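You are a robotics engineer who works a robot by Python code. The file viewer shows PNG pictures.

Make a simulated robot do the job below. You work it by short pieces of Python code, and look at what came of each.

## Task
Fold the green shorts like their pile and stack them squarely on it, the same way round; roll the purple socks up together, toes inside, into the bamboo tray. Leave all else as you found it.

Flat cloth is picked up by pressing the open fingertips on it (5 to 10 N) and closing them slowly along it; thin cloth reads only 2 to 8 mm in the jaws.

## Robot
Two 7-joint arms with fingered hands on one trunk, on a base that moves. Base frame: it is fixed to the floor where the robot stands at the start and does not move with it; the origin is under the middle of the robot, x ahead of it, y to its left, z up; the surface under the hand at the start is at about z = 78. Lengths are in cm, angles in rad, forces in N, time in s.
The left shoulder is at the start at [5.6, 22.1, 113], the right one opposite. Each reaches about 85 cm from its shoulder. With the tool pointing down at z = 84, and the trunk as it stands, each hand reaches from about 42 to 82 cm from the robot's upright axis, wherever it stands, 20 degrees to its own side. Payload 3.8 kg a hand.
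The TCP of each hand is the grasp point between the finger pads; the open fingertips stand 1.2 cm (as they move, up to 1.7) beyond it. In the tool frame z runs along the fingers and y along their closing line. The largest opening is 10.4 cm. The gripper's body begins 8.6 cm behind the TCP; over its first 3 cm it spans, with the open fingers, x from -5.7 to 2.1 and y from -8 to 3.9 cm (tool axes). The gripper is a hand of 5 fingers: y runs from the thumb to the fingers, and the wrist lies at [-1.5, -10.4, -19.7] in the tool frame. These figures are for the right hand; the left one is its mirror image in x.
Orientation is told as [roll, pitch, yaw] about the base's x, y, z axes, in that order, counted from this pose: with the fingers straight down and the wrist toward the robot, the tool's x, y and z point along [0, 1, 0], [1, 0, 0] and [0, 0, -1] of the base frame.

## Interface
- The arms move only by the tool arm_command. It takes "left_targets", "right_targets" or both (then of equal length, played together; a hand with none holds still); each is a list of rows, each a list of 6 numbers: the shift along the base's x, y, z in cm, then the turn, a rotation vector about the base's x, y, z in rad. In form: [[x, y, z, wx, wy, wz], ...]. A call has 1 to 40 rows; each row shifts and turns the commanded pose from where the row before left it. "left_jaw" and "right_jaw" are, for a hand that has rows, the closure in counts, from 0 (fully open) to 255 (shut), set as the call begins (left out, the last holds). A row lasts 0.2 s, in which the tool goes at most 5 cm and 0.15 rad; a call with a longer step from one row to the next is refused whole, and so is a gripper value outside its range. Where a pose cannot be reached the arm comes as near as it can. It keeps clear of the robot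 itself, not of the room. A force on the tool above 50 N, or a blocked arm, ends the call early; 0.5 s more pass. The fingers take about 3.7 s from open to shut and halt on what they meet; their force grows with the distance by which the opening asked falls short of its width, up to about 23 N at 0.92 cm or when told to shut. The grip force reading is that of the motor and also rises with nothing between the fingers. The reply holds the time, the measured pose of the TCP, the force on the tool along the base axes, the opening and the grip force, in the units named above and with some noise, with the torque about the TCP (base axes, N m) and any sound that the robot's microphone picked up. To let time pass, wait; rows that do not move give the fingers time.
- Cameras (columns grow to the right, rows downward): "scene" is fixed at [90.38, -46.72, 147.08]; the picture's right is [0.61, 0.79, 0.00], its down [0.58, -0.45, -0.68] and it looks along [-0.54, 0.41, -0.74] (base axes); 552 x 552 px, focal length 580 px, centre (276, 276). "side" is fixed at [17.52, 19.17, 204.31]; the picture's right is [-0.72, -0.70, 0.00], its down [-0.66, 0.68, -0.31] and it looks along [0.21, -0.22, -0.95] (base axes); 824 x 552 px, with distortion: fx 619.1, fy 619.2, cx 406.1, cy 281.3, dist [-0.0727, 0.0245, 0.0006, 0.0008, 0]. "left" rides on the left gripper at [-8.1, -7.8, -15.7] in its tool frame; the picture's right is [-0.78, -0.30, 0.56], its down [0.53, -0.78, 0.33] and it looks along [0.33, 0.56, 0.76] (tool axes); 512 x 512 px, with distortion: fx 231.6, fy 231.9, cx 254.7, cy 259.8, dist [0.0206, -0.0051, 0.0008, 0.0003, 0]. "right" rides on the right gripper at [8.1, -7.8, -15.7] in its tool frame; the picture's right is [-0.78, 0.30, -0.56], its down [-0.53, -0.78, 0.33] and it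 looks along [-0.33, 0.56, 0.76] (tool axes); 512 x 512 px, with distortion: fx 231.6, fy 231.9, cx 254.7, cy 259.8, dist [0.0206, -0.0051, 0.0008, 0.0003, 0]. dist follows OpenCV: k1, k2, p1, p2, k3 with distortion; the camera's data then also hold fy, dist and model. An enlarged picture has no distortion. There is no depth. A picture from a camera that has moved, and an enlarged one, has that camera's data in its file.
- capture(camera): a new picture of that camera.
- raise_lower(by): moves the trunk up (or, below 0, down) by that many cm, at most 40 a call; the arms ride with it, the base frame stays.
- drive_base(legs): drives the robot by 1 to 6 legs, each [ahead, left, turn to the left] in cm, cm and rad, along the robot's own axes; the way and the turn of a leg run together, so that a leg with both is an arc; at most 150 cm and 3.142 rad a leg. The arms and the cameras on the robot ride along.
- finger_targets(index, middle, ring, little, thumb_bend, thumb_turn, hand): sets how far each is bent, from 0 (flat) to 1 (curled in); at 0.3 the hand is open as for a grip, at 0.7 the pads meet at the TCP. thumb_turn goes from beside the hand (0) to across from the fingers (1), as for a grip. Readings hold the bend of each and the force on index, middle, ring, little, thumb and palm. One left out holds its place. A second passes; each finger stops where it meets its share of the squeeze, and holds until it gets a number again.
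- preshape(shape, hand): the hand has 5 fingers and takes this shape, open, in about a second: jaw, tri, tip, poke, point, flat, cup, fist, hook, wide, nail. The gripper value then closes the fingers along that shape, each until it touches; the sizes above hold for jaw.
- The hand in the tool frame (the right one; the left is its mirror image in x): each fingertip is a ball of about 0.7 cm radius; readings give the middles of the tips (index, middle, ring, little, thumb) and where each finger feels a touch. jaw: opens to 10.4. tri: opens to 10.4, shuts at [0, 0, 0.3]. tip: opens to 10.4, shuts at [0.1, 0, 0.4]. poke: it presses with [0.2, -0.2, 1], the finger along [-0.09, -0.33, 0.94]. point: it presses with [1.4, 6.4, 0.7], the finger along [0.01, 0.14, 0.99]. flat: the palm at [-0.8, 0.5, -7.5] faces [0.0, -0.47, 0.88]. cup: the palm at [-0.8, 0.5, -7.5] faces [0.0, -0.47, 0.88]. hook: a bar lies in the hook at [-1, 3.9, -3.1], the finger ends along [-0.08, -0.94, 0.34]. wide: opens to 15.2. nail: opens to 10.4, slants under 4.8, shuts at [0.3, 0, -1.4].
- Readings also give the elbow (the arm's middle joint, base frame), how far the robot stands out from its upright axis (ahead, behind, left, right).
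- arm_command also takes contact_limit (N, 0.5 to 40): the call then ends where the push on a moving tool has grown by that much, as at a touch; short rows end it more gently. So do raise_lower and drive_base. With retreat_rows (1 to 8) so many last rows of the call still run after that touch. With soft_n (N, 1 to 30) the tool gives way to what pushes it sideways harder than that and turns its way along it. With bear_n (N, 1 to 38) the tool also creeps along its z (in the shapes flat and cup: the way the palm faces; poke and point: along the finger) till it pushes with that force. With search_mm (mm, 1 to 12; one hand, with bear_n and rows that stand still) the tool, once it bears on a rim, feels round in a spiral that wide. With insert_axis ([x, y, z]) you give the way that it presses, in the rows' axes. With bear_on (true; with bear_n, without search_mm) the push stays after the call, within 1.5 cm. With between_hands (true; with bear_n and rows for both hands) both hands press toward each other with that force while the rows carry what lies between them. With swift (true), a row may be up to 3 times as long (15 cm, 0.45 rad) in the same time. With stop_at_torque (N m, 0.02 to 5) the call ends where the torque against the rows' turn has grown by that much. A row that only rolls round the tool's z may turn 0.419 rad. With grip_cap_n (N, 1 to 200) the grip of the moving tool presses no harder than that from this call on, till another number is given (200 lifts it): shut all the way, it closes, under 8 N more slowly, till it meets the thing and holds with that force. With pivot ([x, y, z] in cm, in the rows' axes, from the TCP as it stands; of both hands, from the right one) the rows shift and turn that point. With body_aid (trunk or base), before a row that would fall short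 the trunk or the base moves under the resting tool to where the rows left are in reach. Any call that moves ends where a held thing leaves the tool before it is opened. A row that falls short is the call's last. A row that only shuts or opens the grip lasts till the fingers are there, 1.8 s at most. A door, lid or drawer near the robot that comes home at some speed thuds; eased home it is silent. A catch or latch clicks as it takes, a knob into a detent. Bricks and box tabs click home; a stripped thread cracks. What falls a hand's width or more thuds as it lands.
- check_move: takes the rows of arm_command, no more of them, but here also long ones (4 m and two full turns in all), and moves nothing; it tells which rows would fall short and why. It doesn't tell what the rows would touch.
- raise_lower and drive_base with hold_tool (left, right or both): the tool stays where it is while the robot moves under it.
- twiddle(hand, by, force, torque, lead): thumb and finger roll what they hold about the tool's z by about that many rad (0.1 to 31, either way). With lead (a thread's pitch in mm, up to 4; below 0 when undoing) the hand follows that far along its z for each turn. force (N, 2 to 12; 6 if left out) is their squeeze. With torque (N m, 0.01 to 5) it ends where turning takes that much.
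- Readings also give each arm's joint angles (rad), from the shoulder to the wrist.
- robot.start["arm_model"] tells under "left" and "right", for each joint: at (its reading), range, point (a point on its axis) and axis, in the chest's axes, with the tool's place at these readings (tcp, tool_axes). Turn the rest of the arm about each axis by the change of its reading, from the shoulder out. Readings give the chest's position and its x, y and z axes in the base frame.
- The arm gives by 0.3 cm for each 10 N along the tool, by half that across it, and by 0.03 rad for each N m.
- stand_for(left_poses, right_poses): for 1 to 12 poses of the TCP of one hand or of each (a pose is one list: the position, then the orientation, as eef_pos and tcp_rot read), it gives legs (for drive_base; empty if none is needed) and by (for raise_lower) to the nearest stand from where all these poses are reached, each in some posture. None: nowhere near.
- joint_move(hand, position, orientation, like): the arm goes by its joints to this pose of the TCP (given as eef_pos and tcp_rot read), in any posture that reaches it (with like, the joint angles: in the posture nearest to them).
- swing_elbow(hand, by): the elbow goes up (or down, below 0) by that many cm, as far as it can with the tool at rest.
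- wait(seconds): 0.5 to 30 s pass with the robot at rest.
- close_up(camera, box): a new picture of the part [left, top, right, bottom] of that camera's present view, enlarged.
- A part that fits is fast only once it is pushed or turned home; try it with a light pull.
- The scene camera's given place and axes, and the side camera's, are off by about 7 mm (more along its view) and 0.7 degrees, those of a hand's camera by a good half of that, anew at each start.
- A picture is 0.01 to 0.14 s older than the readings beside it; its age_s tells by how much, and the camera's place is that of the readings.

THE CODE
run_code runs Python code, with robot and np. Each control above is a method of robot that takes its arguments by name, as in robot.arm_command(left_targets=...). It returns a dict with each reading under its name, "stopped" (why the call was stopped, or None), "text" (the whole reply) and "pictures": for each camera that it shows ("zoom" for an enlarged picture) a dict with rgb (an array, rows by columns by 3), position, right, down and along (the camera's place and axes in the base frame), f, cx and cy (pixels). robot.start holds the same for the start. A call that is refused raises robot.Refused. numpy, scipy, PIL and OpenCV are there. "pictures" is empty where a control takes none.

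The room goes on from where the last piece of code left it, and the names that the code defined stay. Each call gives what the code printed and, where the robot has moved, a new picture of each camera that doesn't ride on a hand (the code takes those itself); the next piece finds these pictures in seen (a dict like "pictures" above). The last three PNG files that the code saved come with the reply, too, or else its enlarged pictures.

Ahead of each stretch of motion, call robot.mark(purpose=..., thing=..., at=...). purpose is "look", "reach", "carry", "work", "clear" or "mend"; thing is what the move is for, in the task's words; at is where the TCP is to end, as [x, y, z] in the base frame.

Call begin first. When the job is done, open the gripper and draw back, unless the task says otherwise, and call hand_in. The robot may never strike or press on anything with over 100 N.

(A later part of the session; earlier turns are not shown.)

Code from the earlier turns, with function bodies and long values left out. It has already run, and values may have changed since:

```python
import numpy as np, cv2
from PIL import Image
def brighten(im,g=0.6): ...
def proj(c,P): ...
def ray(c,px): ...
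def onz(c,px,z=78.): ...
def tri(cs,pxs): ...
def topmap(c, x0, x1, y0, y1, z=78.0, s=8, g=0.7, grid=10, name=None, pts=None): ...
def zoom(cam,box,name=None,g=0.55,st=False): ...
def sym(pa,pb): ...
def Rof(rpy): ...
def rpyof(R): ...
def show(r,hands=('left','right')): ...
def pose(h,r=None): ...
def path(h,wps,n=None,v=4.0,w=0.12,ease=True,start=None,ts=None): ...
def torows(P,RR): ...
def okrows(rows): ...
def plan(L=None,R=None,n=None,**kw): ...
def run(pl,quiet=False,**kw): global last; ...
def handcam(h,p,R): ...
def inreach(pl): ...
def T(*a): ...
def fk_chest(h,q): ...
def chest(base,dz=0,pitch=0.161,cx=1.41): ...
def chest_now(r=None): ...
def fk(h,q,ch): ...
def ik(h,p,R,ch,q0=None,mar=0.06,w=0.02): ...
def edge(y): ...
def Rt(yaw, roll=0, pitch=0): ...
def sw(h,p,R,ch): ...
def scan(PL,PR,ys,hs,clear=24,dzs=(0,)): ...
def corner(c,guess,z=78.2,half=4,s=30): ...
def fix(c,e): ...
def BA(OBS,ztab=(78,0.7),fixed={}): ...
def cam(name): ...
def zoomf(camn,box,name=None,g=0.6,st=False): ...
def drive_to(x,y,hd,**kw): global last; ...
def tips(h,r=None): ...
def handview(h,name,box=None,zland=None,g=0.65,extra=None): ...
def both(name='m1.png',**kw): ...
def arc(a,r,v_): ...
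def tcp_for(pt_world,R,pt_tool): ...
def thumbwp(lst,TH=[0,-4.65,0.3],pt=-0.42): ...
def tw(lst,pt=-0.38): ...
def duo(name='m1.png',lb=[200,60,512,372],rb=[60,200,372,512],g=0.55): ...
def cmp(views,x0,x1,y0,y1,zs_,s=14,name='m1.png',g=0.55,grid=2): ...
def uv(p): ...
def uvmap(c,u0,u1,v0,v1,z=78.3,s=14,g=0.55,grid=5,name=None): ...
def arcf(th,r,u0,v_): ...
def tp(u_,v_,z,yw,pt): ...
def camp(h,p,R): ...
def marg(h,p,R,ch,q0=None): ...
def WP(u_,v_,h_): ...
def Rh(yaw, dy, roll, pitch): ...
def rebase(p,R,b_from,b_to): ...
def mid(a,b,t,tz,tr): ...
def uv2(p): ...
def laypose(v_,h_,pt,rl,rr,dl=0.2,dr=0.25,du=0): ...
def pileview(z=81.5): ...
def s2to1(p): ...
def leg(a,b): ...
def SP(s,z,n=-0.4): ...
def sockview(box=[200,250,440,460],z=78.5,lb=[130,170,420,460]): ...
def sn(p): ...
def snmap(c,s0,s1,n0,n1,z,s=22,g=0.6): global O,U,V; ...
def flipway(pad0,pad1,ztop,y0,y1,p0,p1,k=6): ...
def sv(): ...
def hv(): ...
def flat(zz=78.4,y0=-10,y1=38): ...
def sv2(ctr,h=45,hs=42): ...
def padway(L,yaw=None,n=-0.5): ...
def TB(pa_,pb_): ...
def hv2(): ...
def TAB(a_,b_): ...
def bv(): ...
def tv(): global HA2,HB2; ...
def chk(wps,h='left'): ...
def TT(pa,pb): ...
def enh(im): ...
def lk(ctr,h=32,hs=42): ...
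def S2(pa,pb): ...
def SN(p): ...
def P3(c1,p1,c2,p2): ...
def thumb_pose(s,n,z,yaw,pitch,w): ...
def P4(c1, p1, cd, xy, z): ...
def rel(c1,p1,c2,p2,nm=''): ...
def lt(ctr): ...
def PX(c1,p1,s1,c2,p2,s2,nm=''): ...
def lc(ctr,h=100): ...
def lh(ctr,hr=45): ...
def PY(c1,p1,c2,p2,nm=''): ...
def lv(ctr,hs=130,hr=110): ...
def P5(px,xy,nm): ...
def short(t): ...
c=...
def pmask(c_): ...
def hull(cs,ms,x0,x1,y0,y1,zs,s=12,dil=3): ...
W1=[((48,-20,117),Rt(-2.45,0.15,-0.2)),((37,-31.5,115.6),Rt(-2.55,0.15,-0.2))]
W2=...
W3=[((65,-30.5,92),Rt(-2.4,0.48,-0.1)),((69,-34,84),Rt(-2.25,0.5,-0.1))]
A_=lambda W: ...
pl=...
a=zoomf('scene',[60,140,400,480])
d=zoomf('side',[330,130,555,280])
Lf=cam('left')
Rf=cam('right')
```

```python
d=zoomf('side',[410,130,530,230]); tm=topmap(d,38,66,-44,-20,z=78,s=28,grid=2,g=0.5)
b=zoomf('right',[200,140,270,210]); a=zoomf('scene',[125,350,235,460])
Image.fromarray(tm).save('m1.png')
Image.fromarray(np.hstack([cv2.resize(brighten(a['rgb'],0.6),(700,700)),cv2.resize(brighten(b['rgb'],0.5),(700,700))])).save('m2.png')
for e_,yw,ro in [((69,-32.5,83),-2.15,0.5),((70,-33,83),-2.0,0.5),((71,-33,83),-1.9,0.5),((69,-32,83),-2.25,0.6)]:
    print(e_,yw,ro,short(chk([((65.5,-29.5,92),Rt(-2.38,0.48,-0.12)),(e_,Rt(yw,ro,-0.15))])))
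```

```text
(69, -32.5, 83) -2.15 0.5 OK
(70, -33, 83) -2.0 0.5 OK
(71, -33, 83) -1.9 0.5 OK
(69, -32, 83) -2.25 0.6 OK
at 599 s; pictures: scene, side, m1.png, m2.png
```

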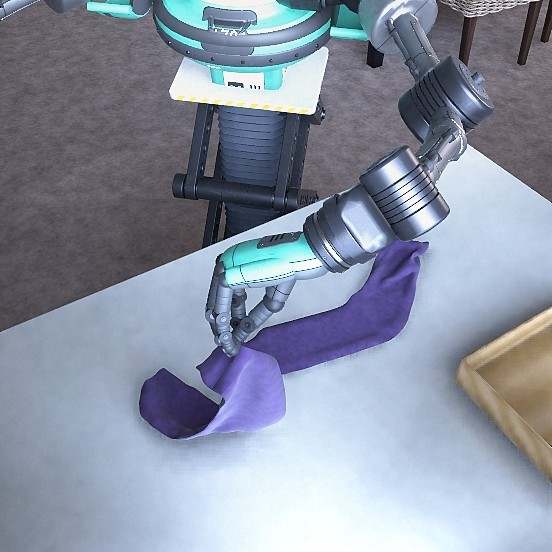

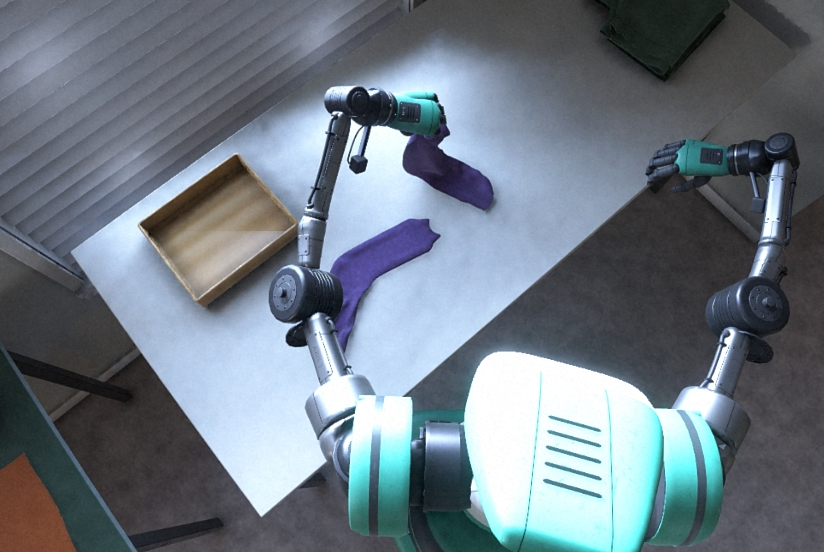

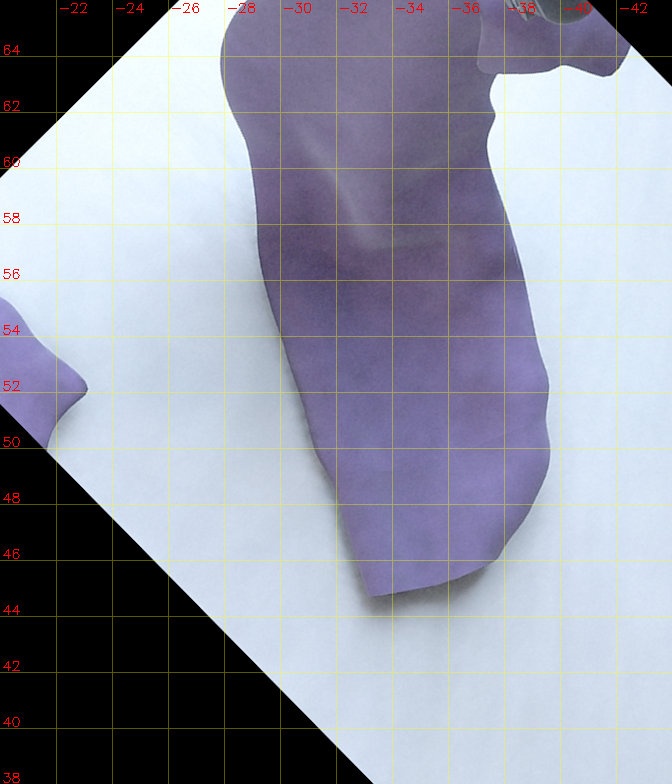

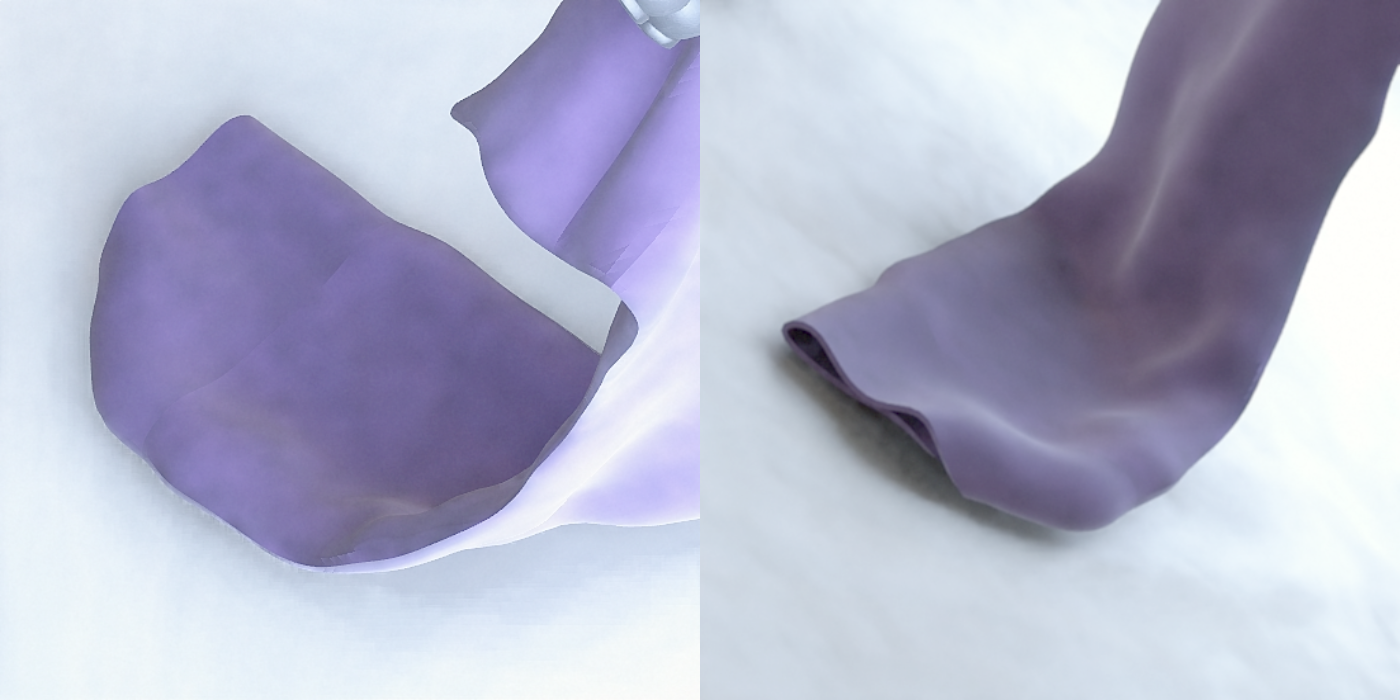

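```python
pl=plan(L=A_([((65.5,-29.3,92),Rt(-2.38,0.48,-0.12)),((70,-32,83),Rt(-2.1,0.5,-0.15))]),v=1.8,w=0.1)
if inreach(pl):
    run(pl)
    robot.mark(purpose='clear',thing='purple sock',at=[69,-32,90])
    pl={'left_targets':[[0,0,0.1,0,0,0]]*4+[[0,0,0.5,0,0,0]]*3+[[-0.2,0,1.2,0,0,0]]*4}
    if inreach(pl): run(pl,left_jaw=160)
a=zoomf('scene',[100,290,360,550]); d=zoomf('side',[330,100,540,240]); Lf=cam('left'); b=zoomf('right',[200,100,320,220])
Image.fromarray(np.hstack([cv2.resize(brighten(a['rgb'],0.7),(700,700)),cv2.resize(brighten(d['rgb'],0.5),(1050,700))])).save('m1.png')
Image.fromarray(np.hstack([cv2.resize(brighten(Lf['rgb'],0.55),(700,700)),cv2.resize(brighten(b['rgb'],0.55),(700,700))])).save('m2.png')
topmap(d,38,76,-46,-18,z=78,s=22,grid=2,g=0.5,name='m3.png');
```

```text
t 602.7 stopped None base [2.77, 11.63, -0.835]
left pos [69.96, -32.03, 82.96] rot [0.494, -0.143, -2.096] F [0.8, 1.5, 0.4] w 0.0 gf 22.7 ff [0.0, 0.0, 0.0, 0.0, 0.1, 0.1]
   q [1.347, 0.29, -0.717, 0.421, 1.538, -0.909, -1.707] elbow [46.0, 5.8, 104.03]
t 605.8 stopped None base [2.77, 11.62, -0.835]
left pos [69.09, -32.1, 89.71] rot [0.494, -0.145, -2.098] F [0.7, 1.3, 0.1] w 3.88 gf 0.0 ff [0.0, 0.0, 0.1, 0.0, 0.0, 0.0]
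   q [1.367, 0.419, -0.819, 0.714, 1.517, -0.958, -1.442] elbow [47.92, 8.7, 104.69]
at 606 s; pictures: scene, side, m1.png, m2.png, m3.png
```

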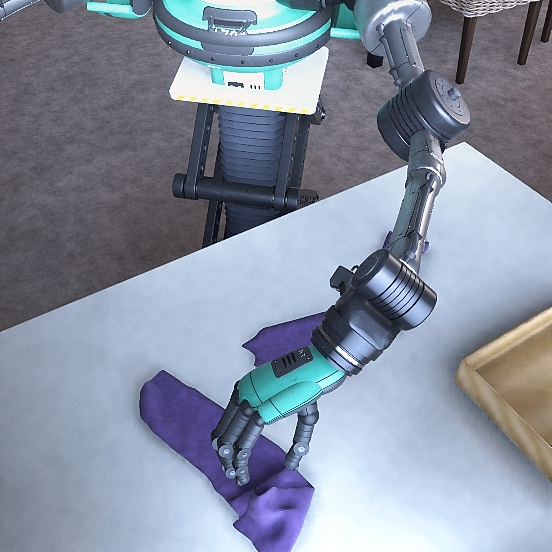

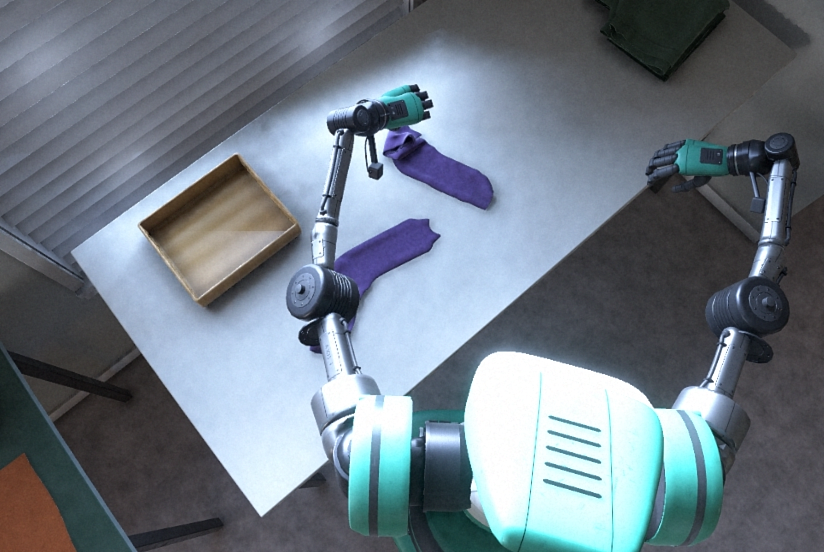

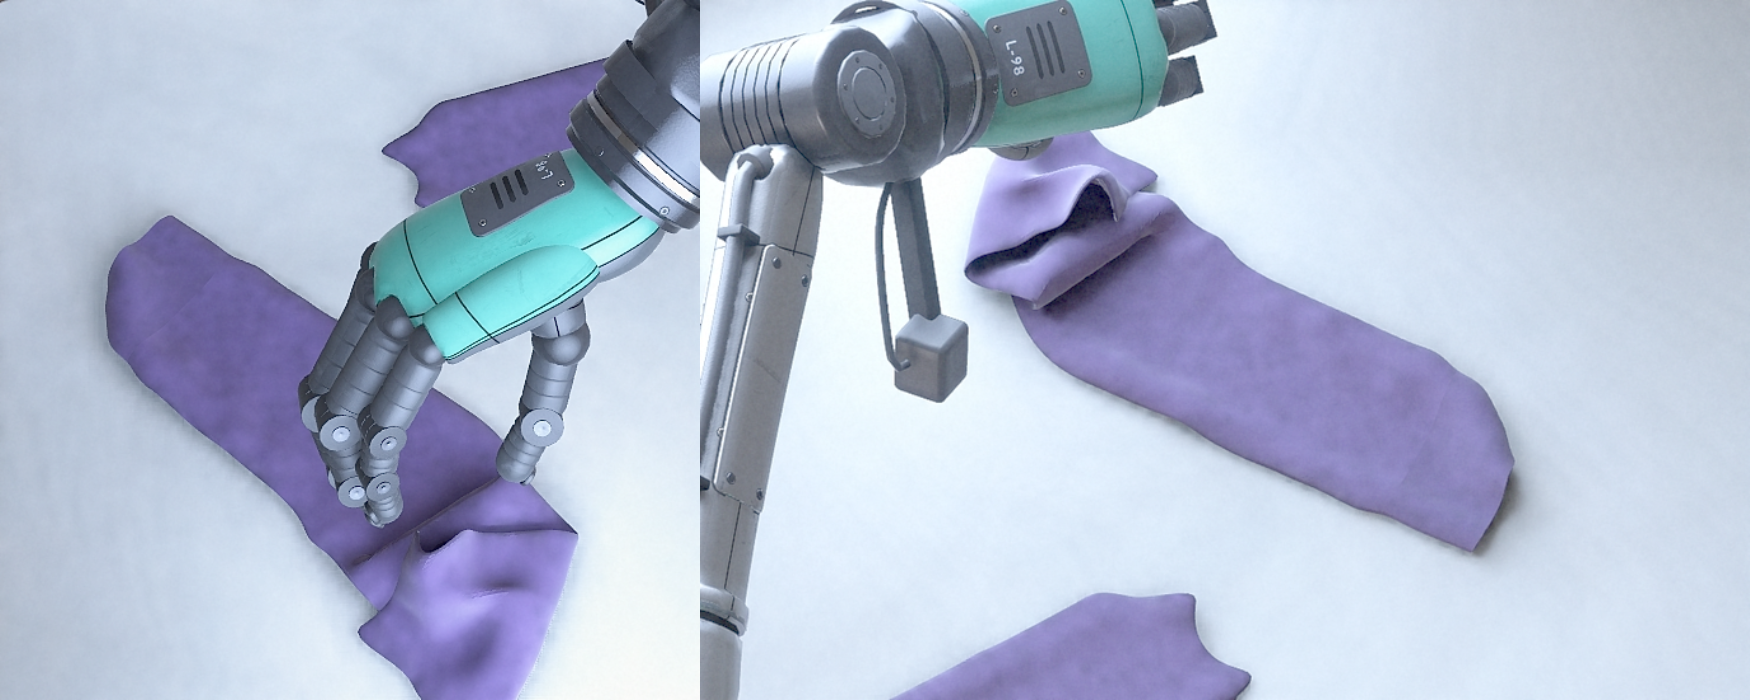

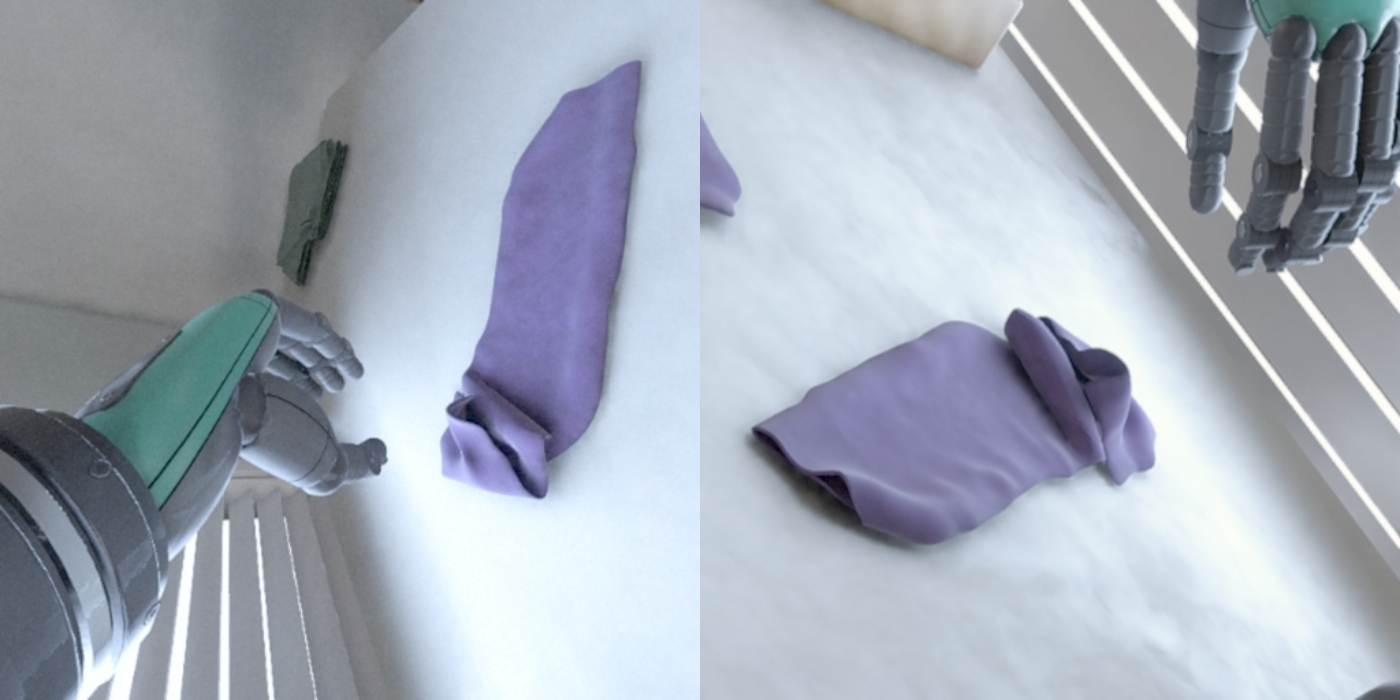

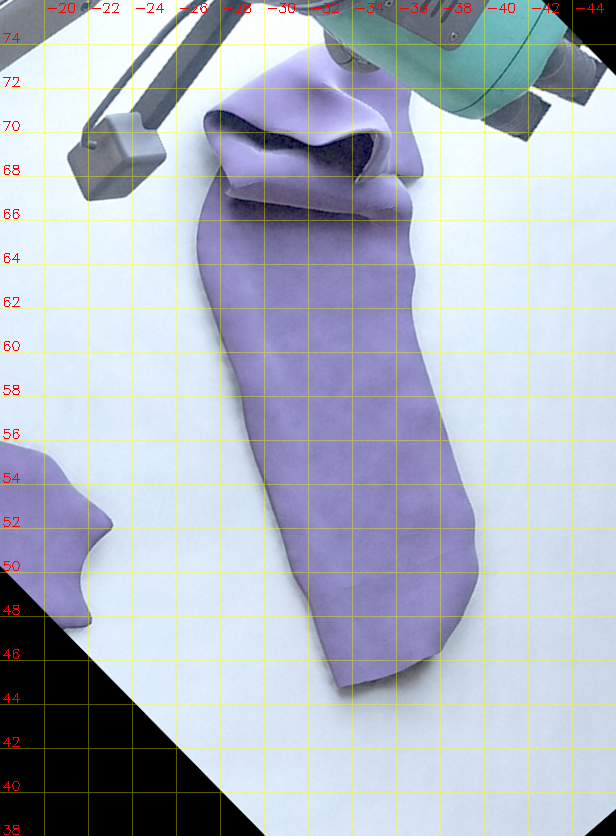

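```python
robot.mark(purpose='reach',thing='purple sock (cuff)',at=[49.8,-35.1,78.3])
W=[((60,-32,93),Rt(-1.0,0.25,-0.1)),((51,-34.6,87),Rt(0.15,0.0,0)),((49.8,-35.1,80.2),Rt(0.3,0,0))]
pl=plan(L=A_(W),v=3.0,w=0.13)
print(len(pl['left_targets']))
if inreach(pl):
    run(pl,left_jaw=180)
    T0=np.array([45.3,-36.9,78.]);FT=0.3;F=np.array([np.cos(FT),np.sin(FT),0]);N=np.array([-np.sin(FT),np.cos(FT),0])
    lk([49.8,-35.1,78.5],h=36,hs=50)
    print(tips('left').round(1))
```

```text
26
t 611.6 stopped None base [2.77, 11.63, -0.835]
left pos [49.86, -35.1, 80.24] rot [0.002, 0.001, 0.302] F [-0.1, 0.2, 0.0] w 3.26 gf 0.0 ff [0.0, 0.1, 0.0, 0.0, 0.0, 0.0]
   q [1.45, -0.278, -1.314, 0.339, 0.534, -1.559, 1.798] elbow [32.6, -5.1, 106.01]
[[ 52.2 -35.   79.9]
 [ 51.6 -33.4  79.8]
 [ 51.2 -31.9  80.3]
 [ 51.1 -30.2  81.5]
 [ 47.6 -35.8  80.1]]
at 612 s; pictures: scene, side, m1.png, m2.png
```

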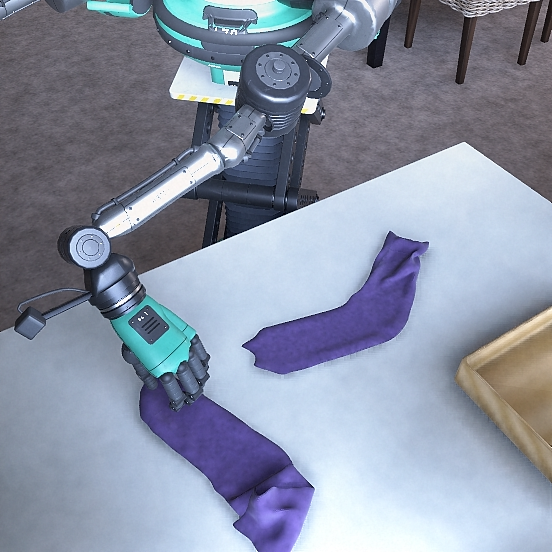

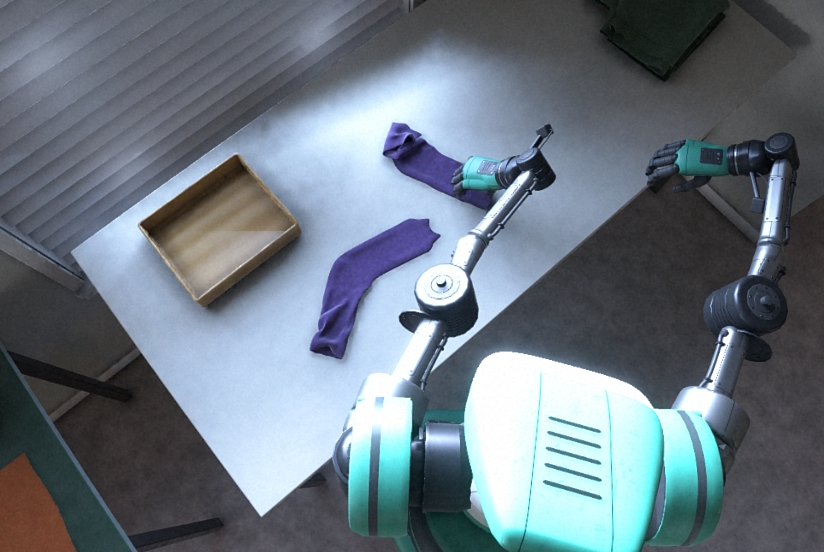

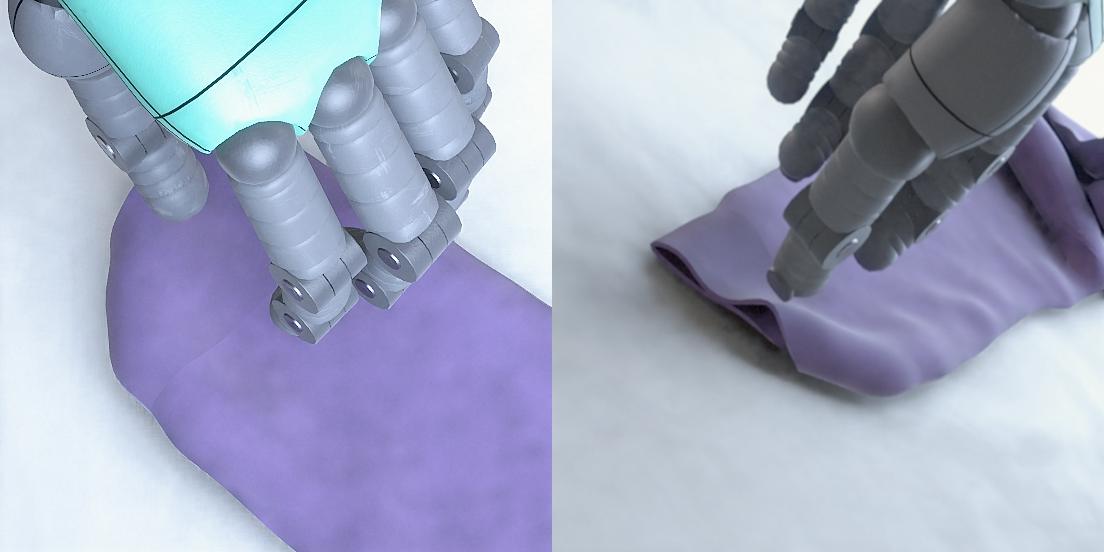

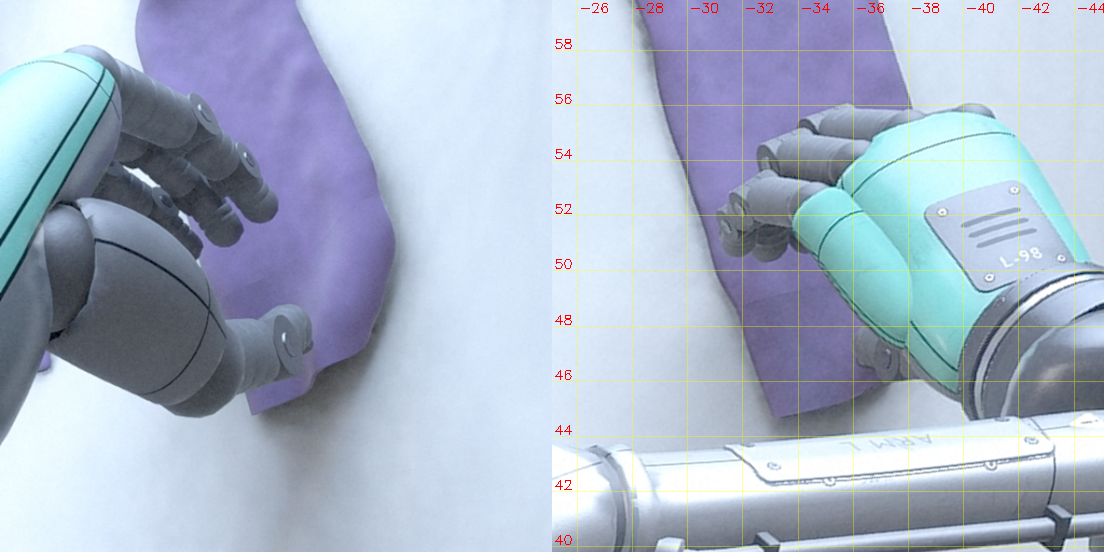

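```python
r=run({'left_targets':[[0.1,0.03,-0.45,0,0,0]]*2},quiet=True)
r=run({'left_targets':[[0.]*6]*6},bear_n=7)
r=run({'left_targets':[[0.]*6]*7},bear_n=7,left_jaw=255)
robot.mark(purpose='carry',thing='purple sock (onto its mate)',at=[47.5,9.5,81])
p,R_=pose('left')
pl=plan(L=A_([(p+np.array([0.3,0.1,2]),Rt(0.3,0,0.03)),(p+np.array([3,1,9]),Rt(0.27,0.05,0.15))]),v=1.3,w=0.08)
if inreach(pl): run(pl)
lk(pose('left')[0]-np.array([0,0,2.]),h=40,hs=60);
```

```text
t 613.3 stopped None base [2.77, 11.62, -0.835]
left pos [50.06, -34.9, 78.94] rot [0.0, -0.003, 0.302] F [0.7, 0.1, 4.5] w 2.97 gf 2.5 ff [0.0, 0.0, 0.0, 0.0, 0.0, 0.0]
   q [1.445, -0.314, -1.333, 0.255, 0.543, -1.504, 1.791] elbow [31.61, -5.51, 105.81]
t 615.4 stopped None base [2.77, 11.63, -0.835]
left pos [50.0, -34.95, 78.98] rot [-0.002, -0.005, 0.302] F [-0.7, 0.7, 7.1] w 0.82 gf 22.9 ff [0.1, 0.0, 0.0, 0.0, 0.0, 0.0]
   q [1.447, -0.325, -1.333, 0.237, 0.541, -1.497, 1.787] elbow [31.3, -5.6, 105.9]
t 618.4 stopped None base [2.77, 11.62, -0.835]
left pos [52.98, -33.89, 87.53] rot [0.051, 0.152, 0.271] F [-0.9, -0.7, 0.0] w 0.34 gf 22.3 ff [0.0, 0.0, 0.0, 0.0, 0.1, 0.0]
   q [1.595, -0.099, -1.325, 0.496, 0.791, -1.663, 1.637] elbow [37.79, -3.41, 109.59]
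at 619 s; pictures: scene, side, m1.png, m2.png
```

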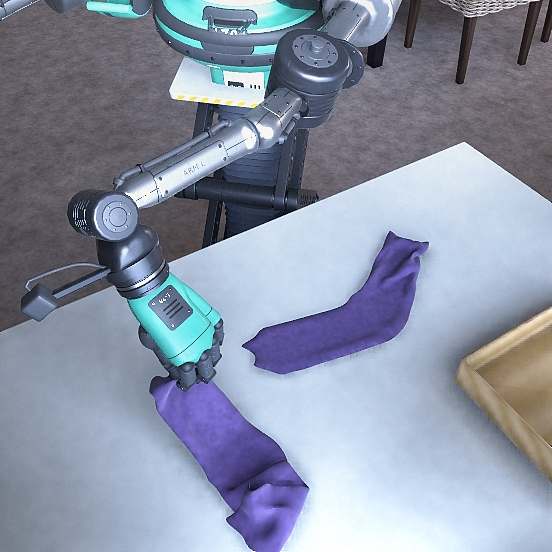

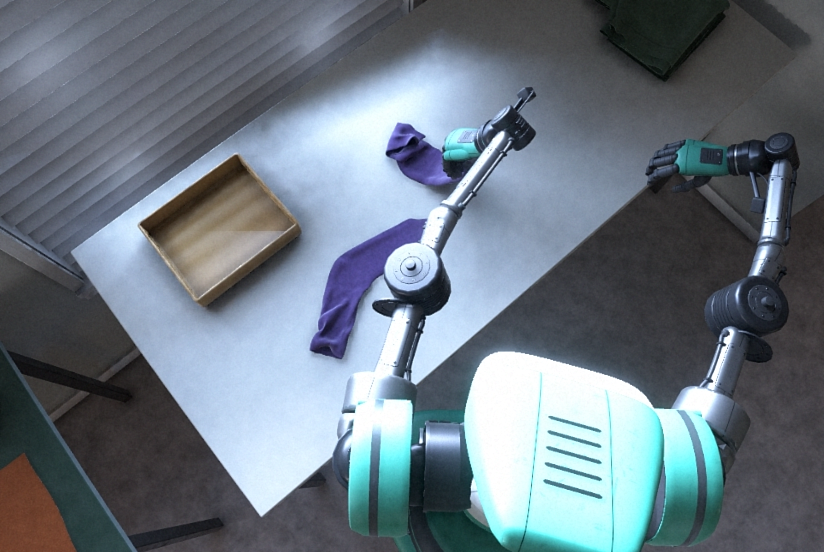

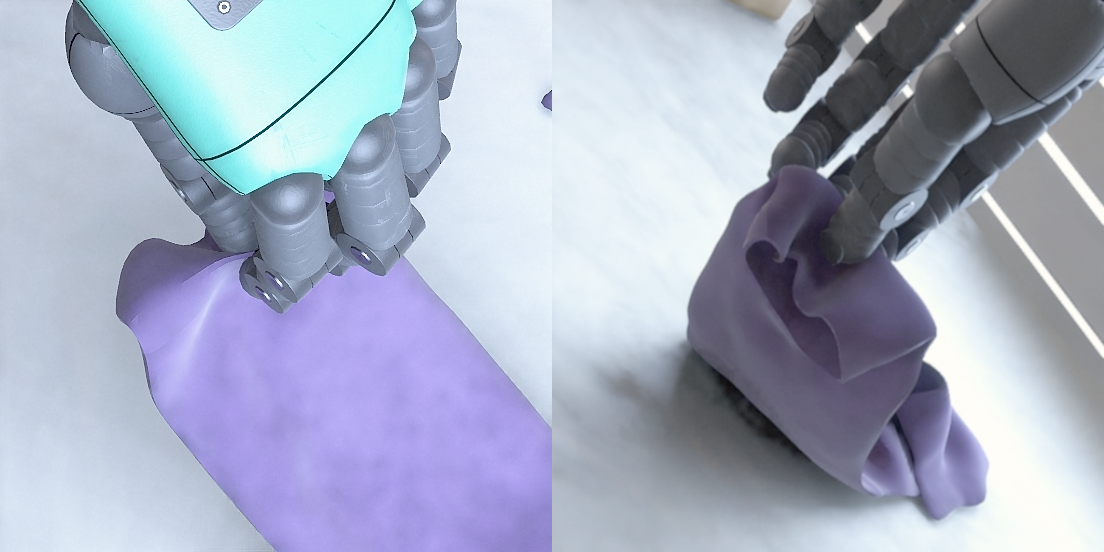

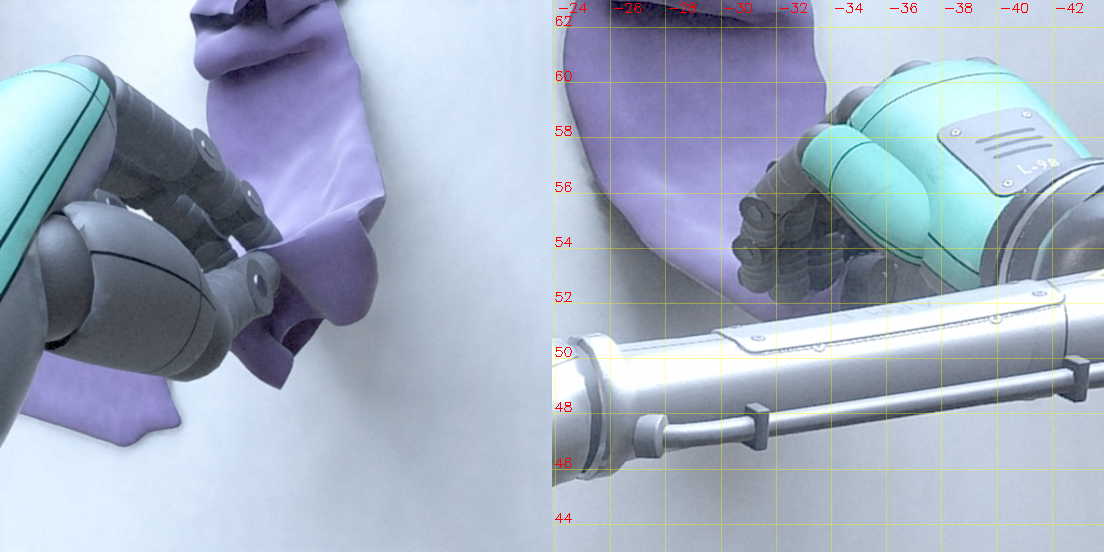

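```python
W=[((58,-32.3,99),Rt(0.2,0.08,0.1)),((59.5,-31.5,110),Rt(0.0,0.1,0.0)),((56,-29,116.5),Rt(-0.7,0.1,0.0)),((52,-25,116.5),Rt(-1.5,0.1,0.0))]
pl=plan(L=A_(W),v=2.2,w=0.1)
print(len(pl['left_targets']))
def hang_view(ctr):
    global a,b,c,d
    ctr=np.array(ctr,float)
    Sc=cam('scene'); u=np.clip(proj(Sc,ctr),140,412); a=zoomf('scene',[u[0]-140,u[1]-140,u[0]+140,u[1]+140])
    Rf=cam('right'); u=np.clip(proj(Rf,ctr),110,402); b=zoomf('right',[u[0]-110,u[1]-110,u[0]+110,u[1]+110])
    c=zoomf('left',[220,230,460,470]); S=cam('side'); u=proj(S,ctr); d=zoomf('side',[u[0]-105,u[1]-70,u[0]+105,u[1]+70])
    Image.fromarray(np.hstack([cv2.resize(brighten(a['rgb'],0.7),(800,800)),cv2.resize(brighten(b['rgb'],0.55),(800,800))])).save('m1.png')
    Image.fromarray(np.hstack([cv2.resize(brighten(c['rgb'],0.55),(700,700)),cv2.resize(brighten(d['rgb'],0.5),(1050,700))])).save('m2.png')
if inreach(pl):
    run(pl); hang_view([52,-25,96])
```

```text
33
t 626.0 stopped None base [2.77, 11.62, -0.835]
left pos [52.03, -25.0, 116.52] rot [0.101, 0.002, -1.503] F [-0.3, 0.4, 0.2] w 0.32 gf 23.4 ff [0.0, 0.1, 0.0, 0.0, 0.0, 0.0]
   q [1.874, 0.595, -1.059, 1.388, 1.41, -1.541, 0.073] elbow [50.31, 12.61, 117.81]
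at 627 s; pictures: scene, side, m1.png, m2.png
```

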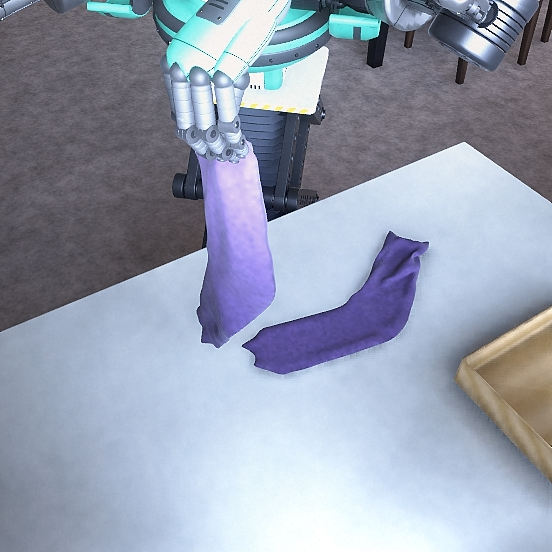

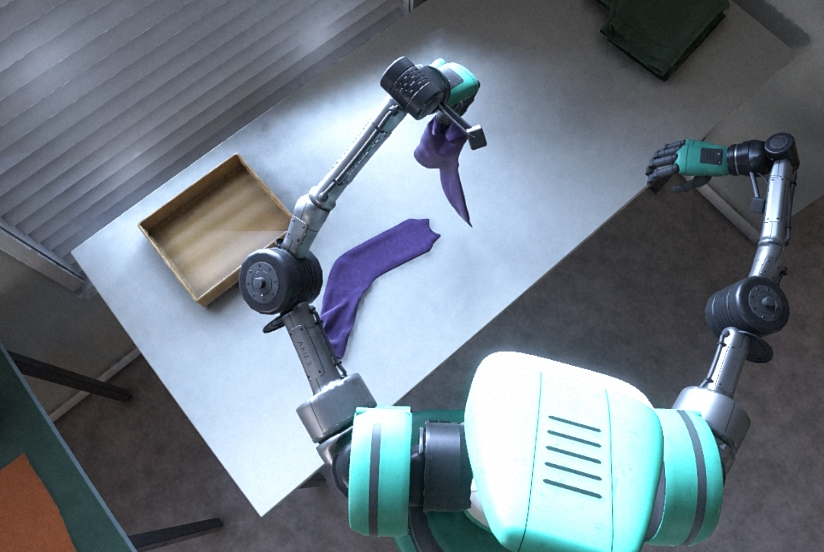

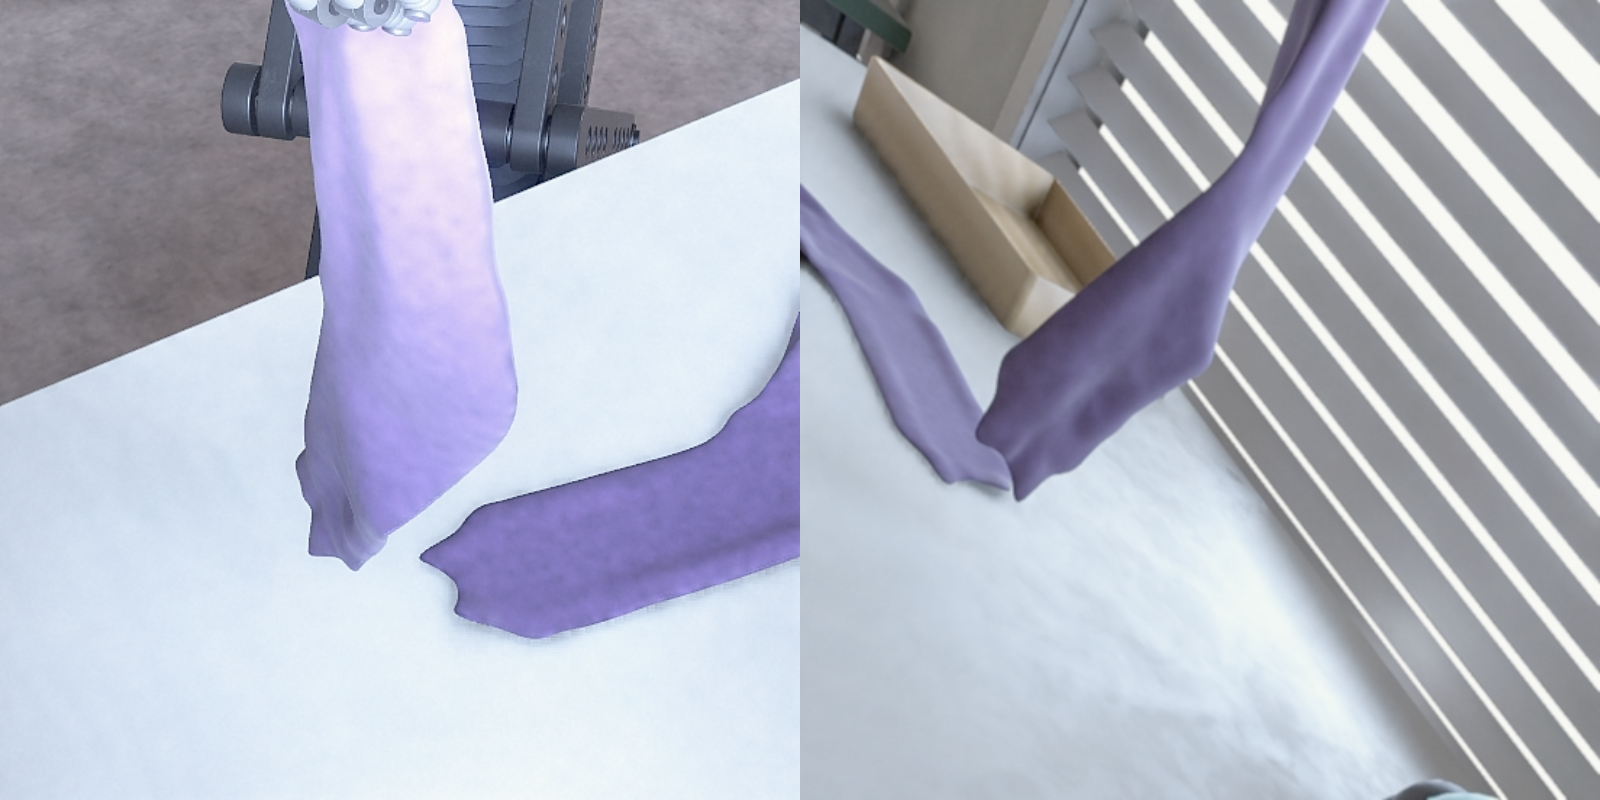

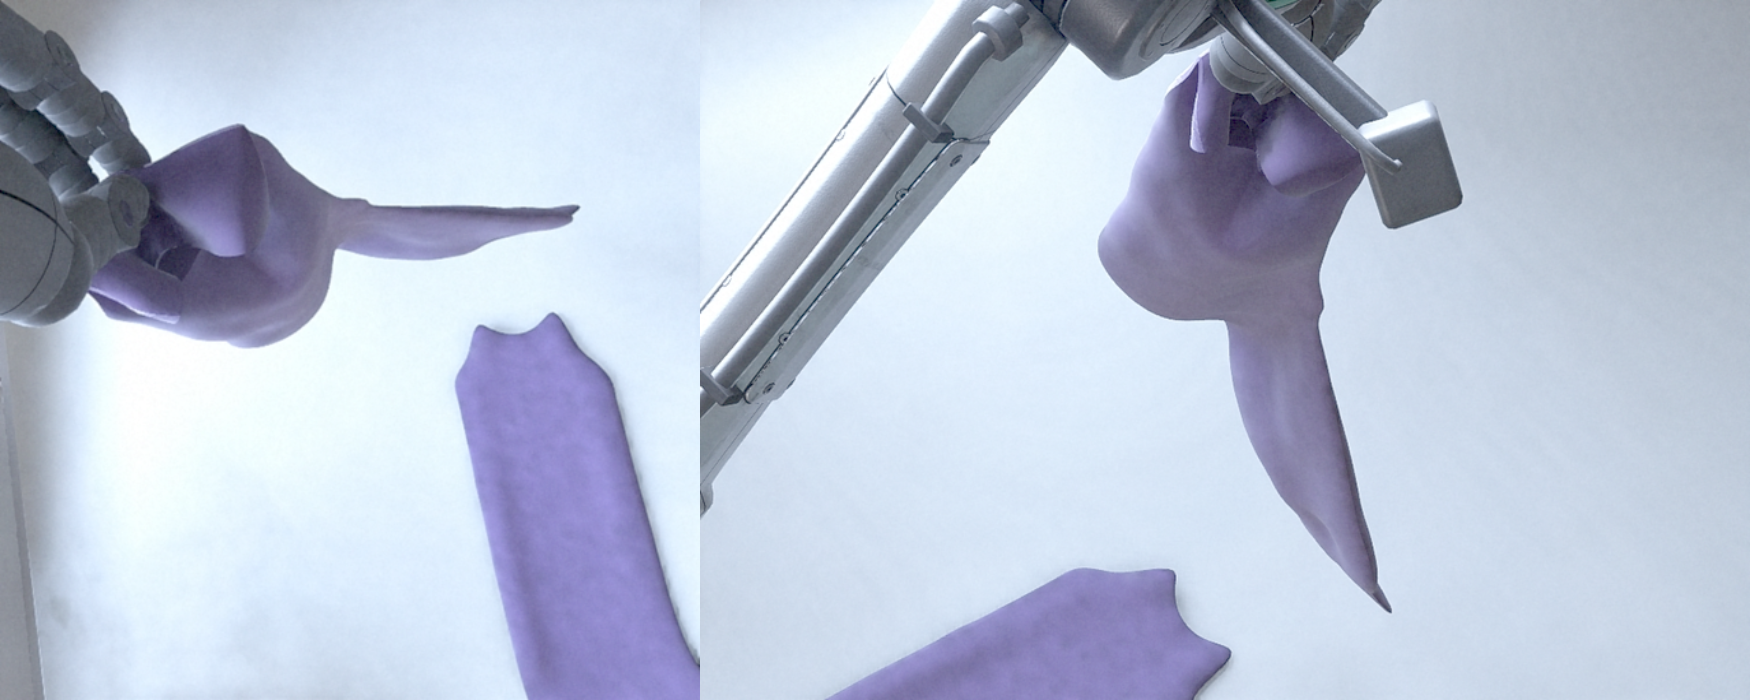

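```python
PX(a,(310,553),800,b,(178,437),800,'B horn inner')
PX(a,(357,570),800,b,(218,500),800,'B horn outer')
PX(a,(310,553),800,d,(690,610),1050,'B inner (side)')
PX(b,(178,437),800,d,(690,610),1050,'B inner (right/side)')
PX(a,(310,553),800,c,(578,208),700,'B inner (left)')
PX(a,(421,558),800,d,(530,652),1050,'A inner')
PX(a,(457,612),800,d,(473,571),1050,'A outer')
PX(a,(421,558),800,b,(150,482),800,'A inner r')
PX(a,(457,612),800,b,(208,489),800,'A outer r')
PX(a,(513,425),800,b,(412,365),800,'B heel')
PX(a,(513,425),800,d,(400,250),1050,'B heel')
```

```text
B horn inner [ 45.5 -26.   81.8] s 3.4 n 10.4 [[11.0, -24.0], [11.0, 23.0]]
B horn outer [ 48.2 -26.   80.5] s 6.0 n 9.6 [[-0.0, 1.0], [-0.0, -1.0]]
B inner (side) [ 44.3 -27.4  78.9] s 1.9 n 9.4 [[-11.0, -1.0], [-15.0, 3.0]]
B inner (right/side) [ 42.7 -26.2  83.9] s 0.7 n 11.0 [[1.0, 0.0], [0.0, 1.0]]
B inner (left) [ 43.2 -26.6  77. ] s 1.0 n 10.5 [[-7.0, -0.0], [-0.0, 6.0]]
A inner [ 47.7 -22.1  77.8] s 6.7 n 13.4 [[-1.0, -0.0], [-1.0, 0.0]]
A outer [ 52.  -22.8  78.6] s 10.6 n 11.5 [[-1.0, -0.0], [-1.0, 0.0]]
A inner r [ 47.6 -21.9  77.8] s 6.6 n 13.7 [[1.0, -2.0], [1.0, 2.0]]
A outer r [ 51.8 -22.6  78.4] s 10.4 n 11.7 [[1.0, -2.0], [1.0, 1.0]]
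B heel [ 56.2 -24.   93.3] s 14.2 n 9.1 [[-22.0, 48.0], [-8.0, -40.0]]
B heel [ 57.7 -23.6  99. ] s 15.8 n 9.0 [[-2.0, -0.0], [-2.0, 0.0]]
at 627 s; pictures: none, as the robot has not moved
```

```python
h_,e_=T(a,np.array([310,553])*552/800,b,np.array([218,500])*512/800); print(h_,e_)
tgt=np.array([51.9,-22.9,79.4])
p,R_=pose('left')
pl=plan(L=A_([(p+(tgt-h_),Rt(-1.48,0.1,0.0))]),v=1.2,w=0.1)
def toe_view(ctr,hs=40,hr=30):
    global a,b,c,d
    ctr=np.array(ctr,float)
    Sc=cam('scene'); u=proj(Sc,ctr); a=zoomf('scene',[u[0]-hs,u[1]-hs,u[0]+hs,u[1]+hs])
    Rf=cam('right'); u=proj(Rf,ctr); b=zoomf('right',[u[0]-hr,u[1]-hr,u[0]+hr,u[1]+hr])
    Lf=cam('left'); u=np.clip(proj(Lf,ctr),45,467); c=zoomf('left',[u[0]-45,u[1]-45,u[0]+45,u[1]+45])
    S=cam('side'); u=proj(S,ctr); d=zoomf('side',[u[0]-69,u[1]-46,u[0]+69,u[1]+46])
    Image.fromarray(np.hstack([cv2.resize(brighten(a['rgb'],0.7),(700,700)),cv2.resize(brighten(b['rgb'],0.55),(700,700))])).save('m1.png')
    Image.fromarray(np.hstack([cv2.resize(brighten(c['rgb'],0.55),(700,700)),cv2.resize(brighten(d['rgb'],0.5),(1050,700))])).save('m2.png')
if inreach(pl):
    run(pl); robot.wait(seconds=0.5); toe_view([51,-21,80.5])
```

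```text
[ 46.4 -27.5  81.4] [[1.0, -1.0], [1.0, 1.0]]
t 629.3 stopped None base [2.77, 11.62, -0.835]
left pos [57.46, -20.37, 114.54] rot [0.101, 0.002, -1.475] F [0.1, 0.3, 0.1] w 0.32 gf 23.3 ff [0.0, 0.0, 0.0, 0.1, 0.0, 0.0]
   q [1.801, 0.752, -1.014, 1.435, 1.429, -1.531, -0.021] elbow [51.58, 16.91, 115.8]
at 630 s; pictures: scene, side, m1.png, m2.png
```

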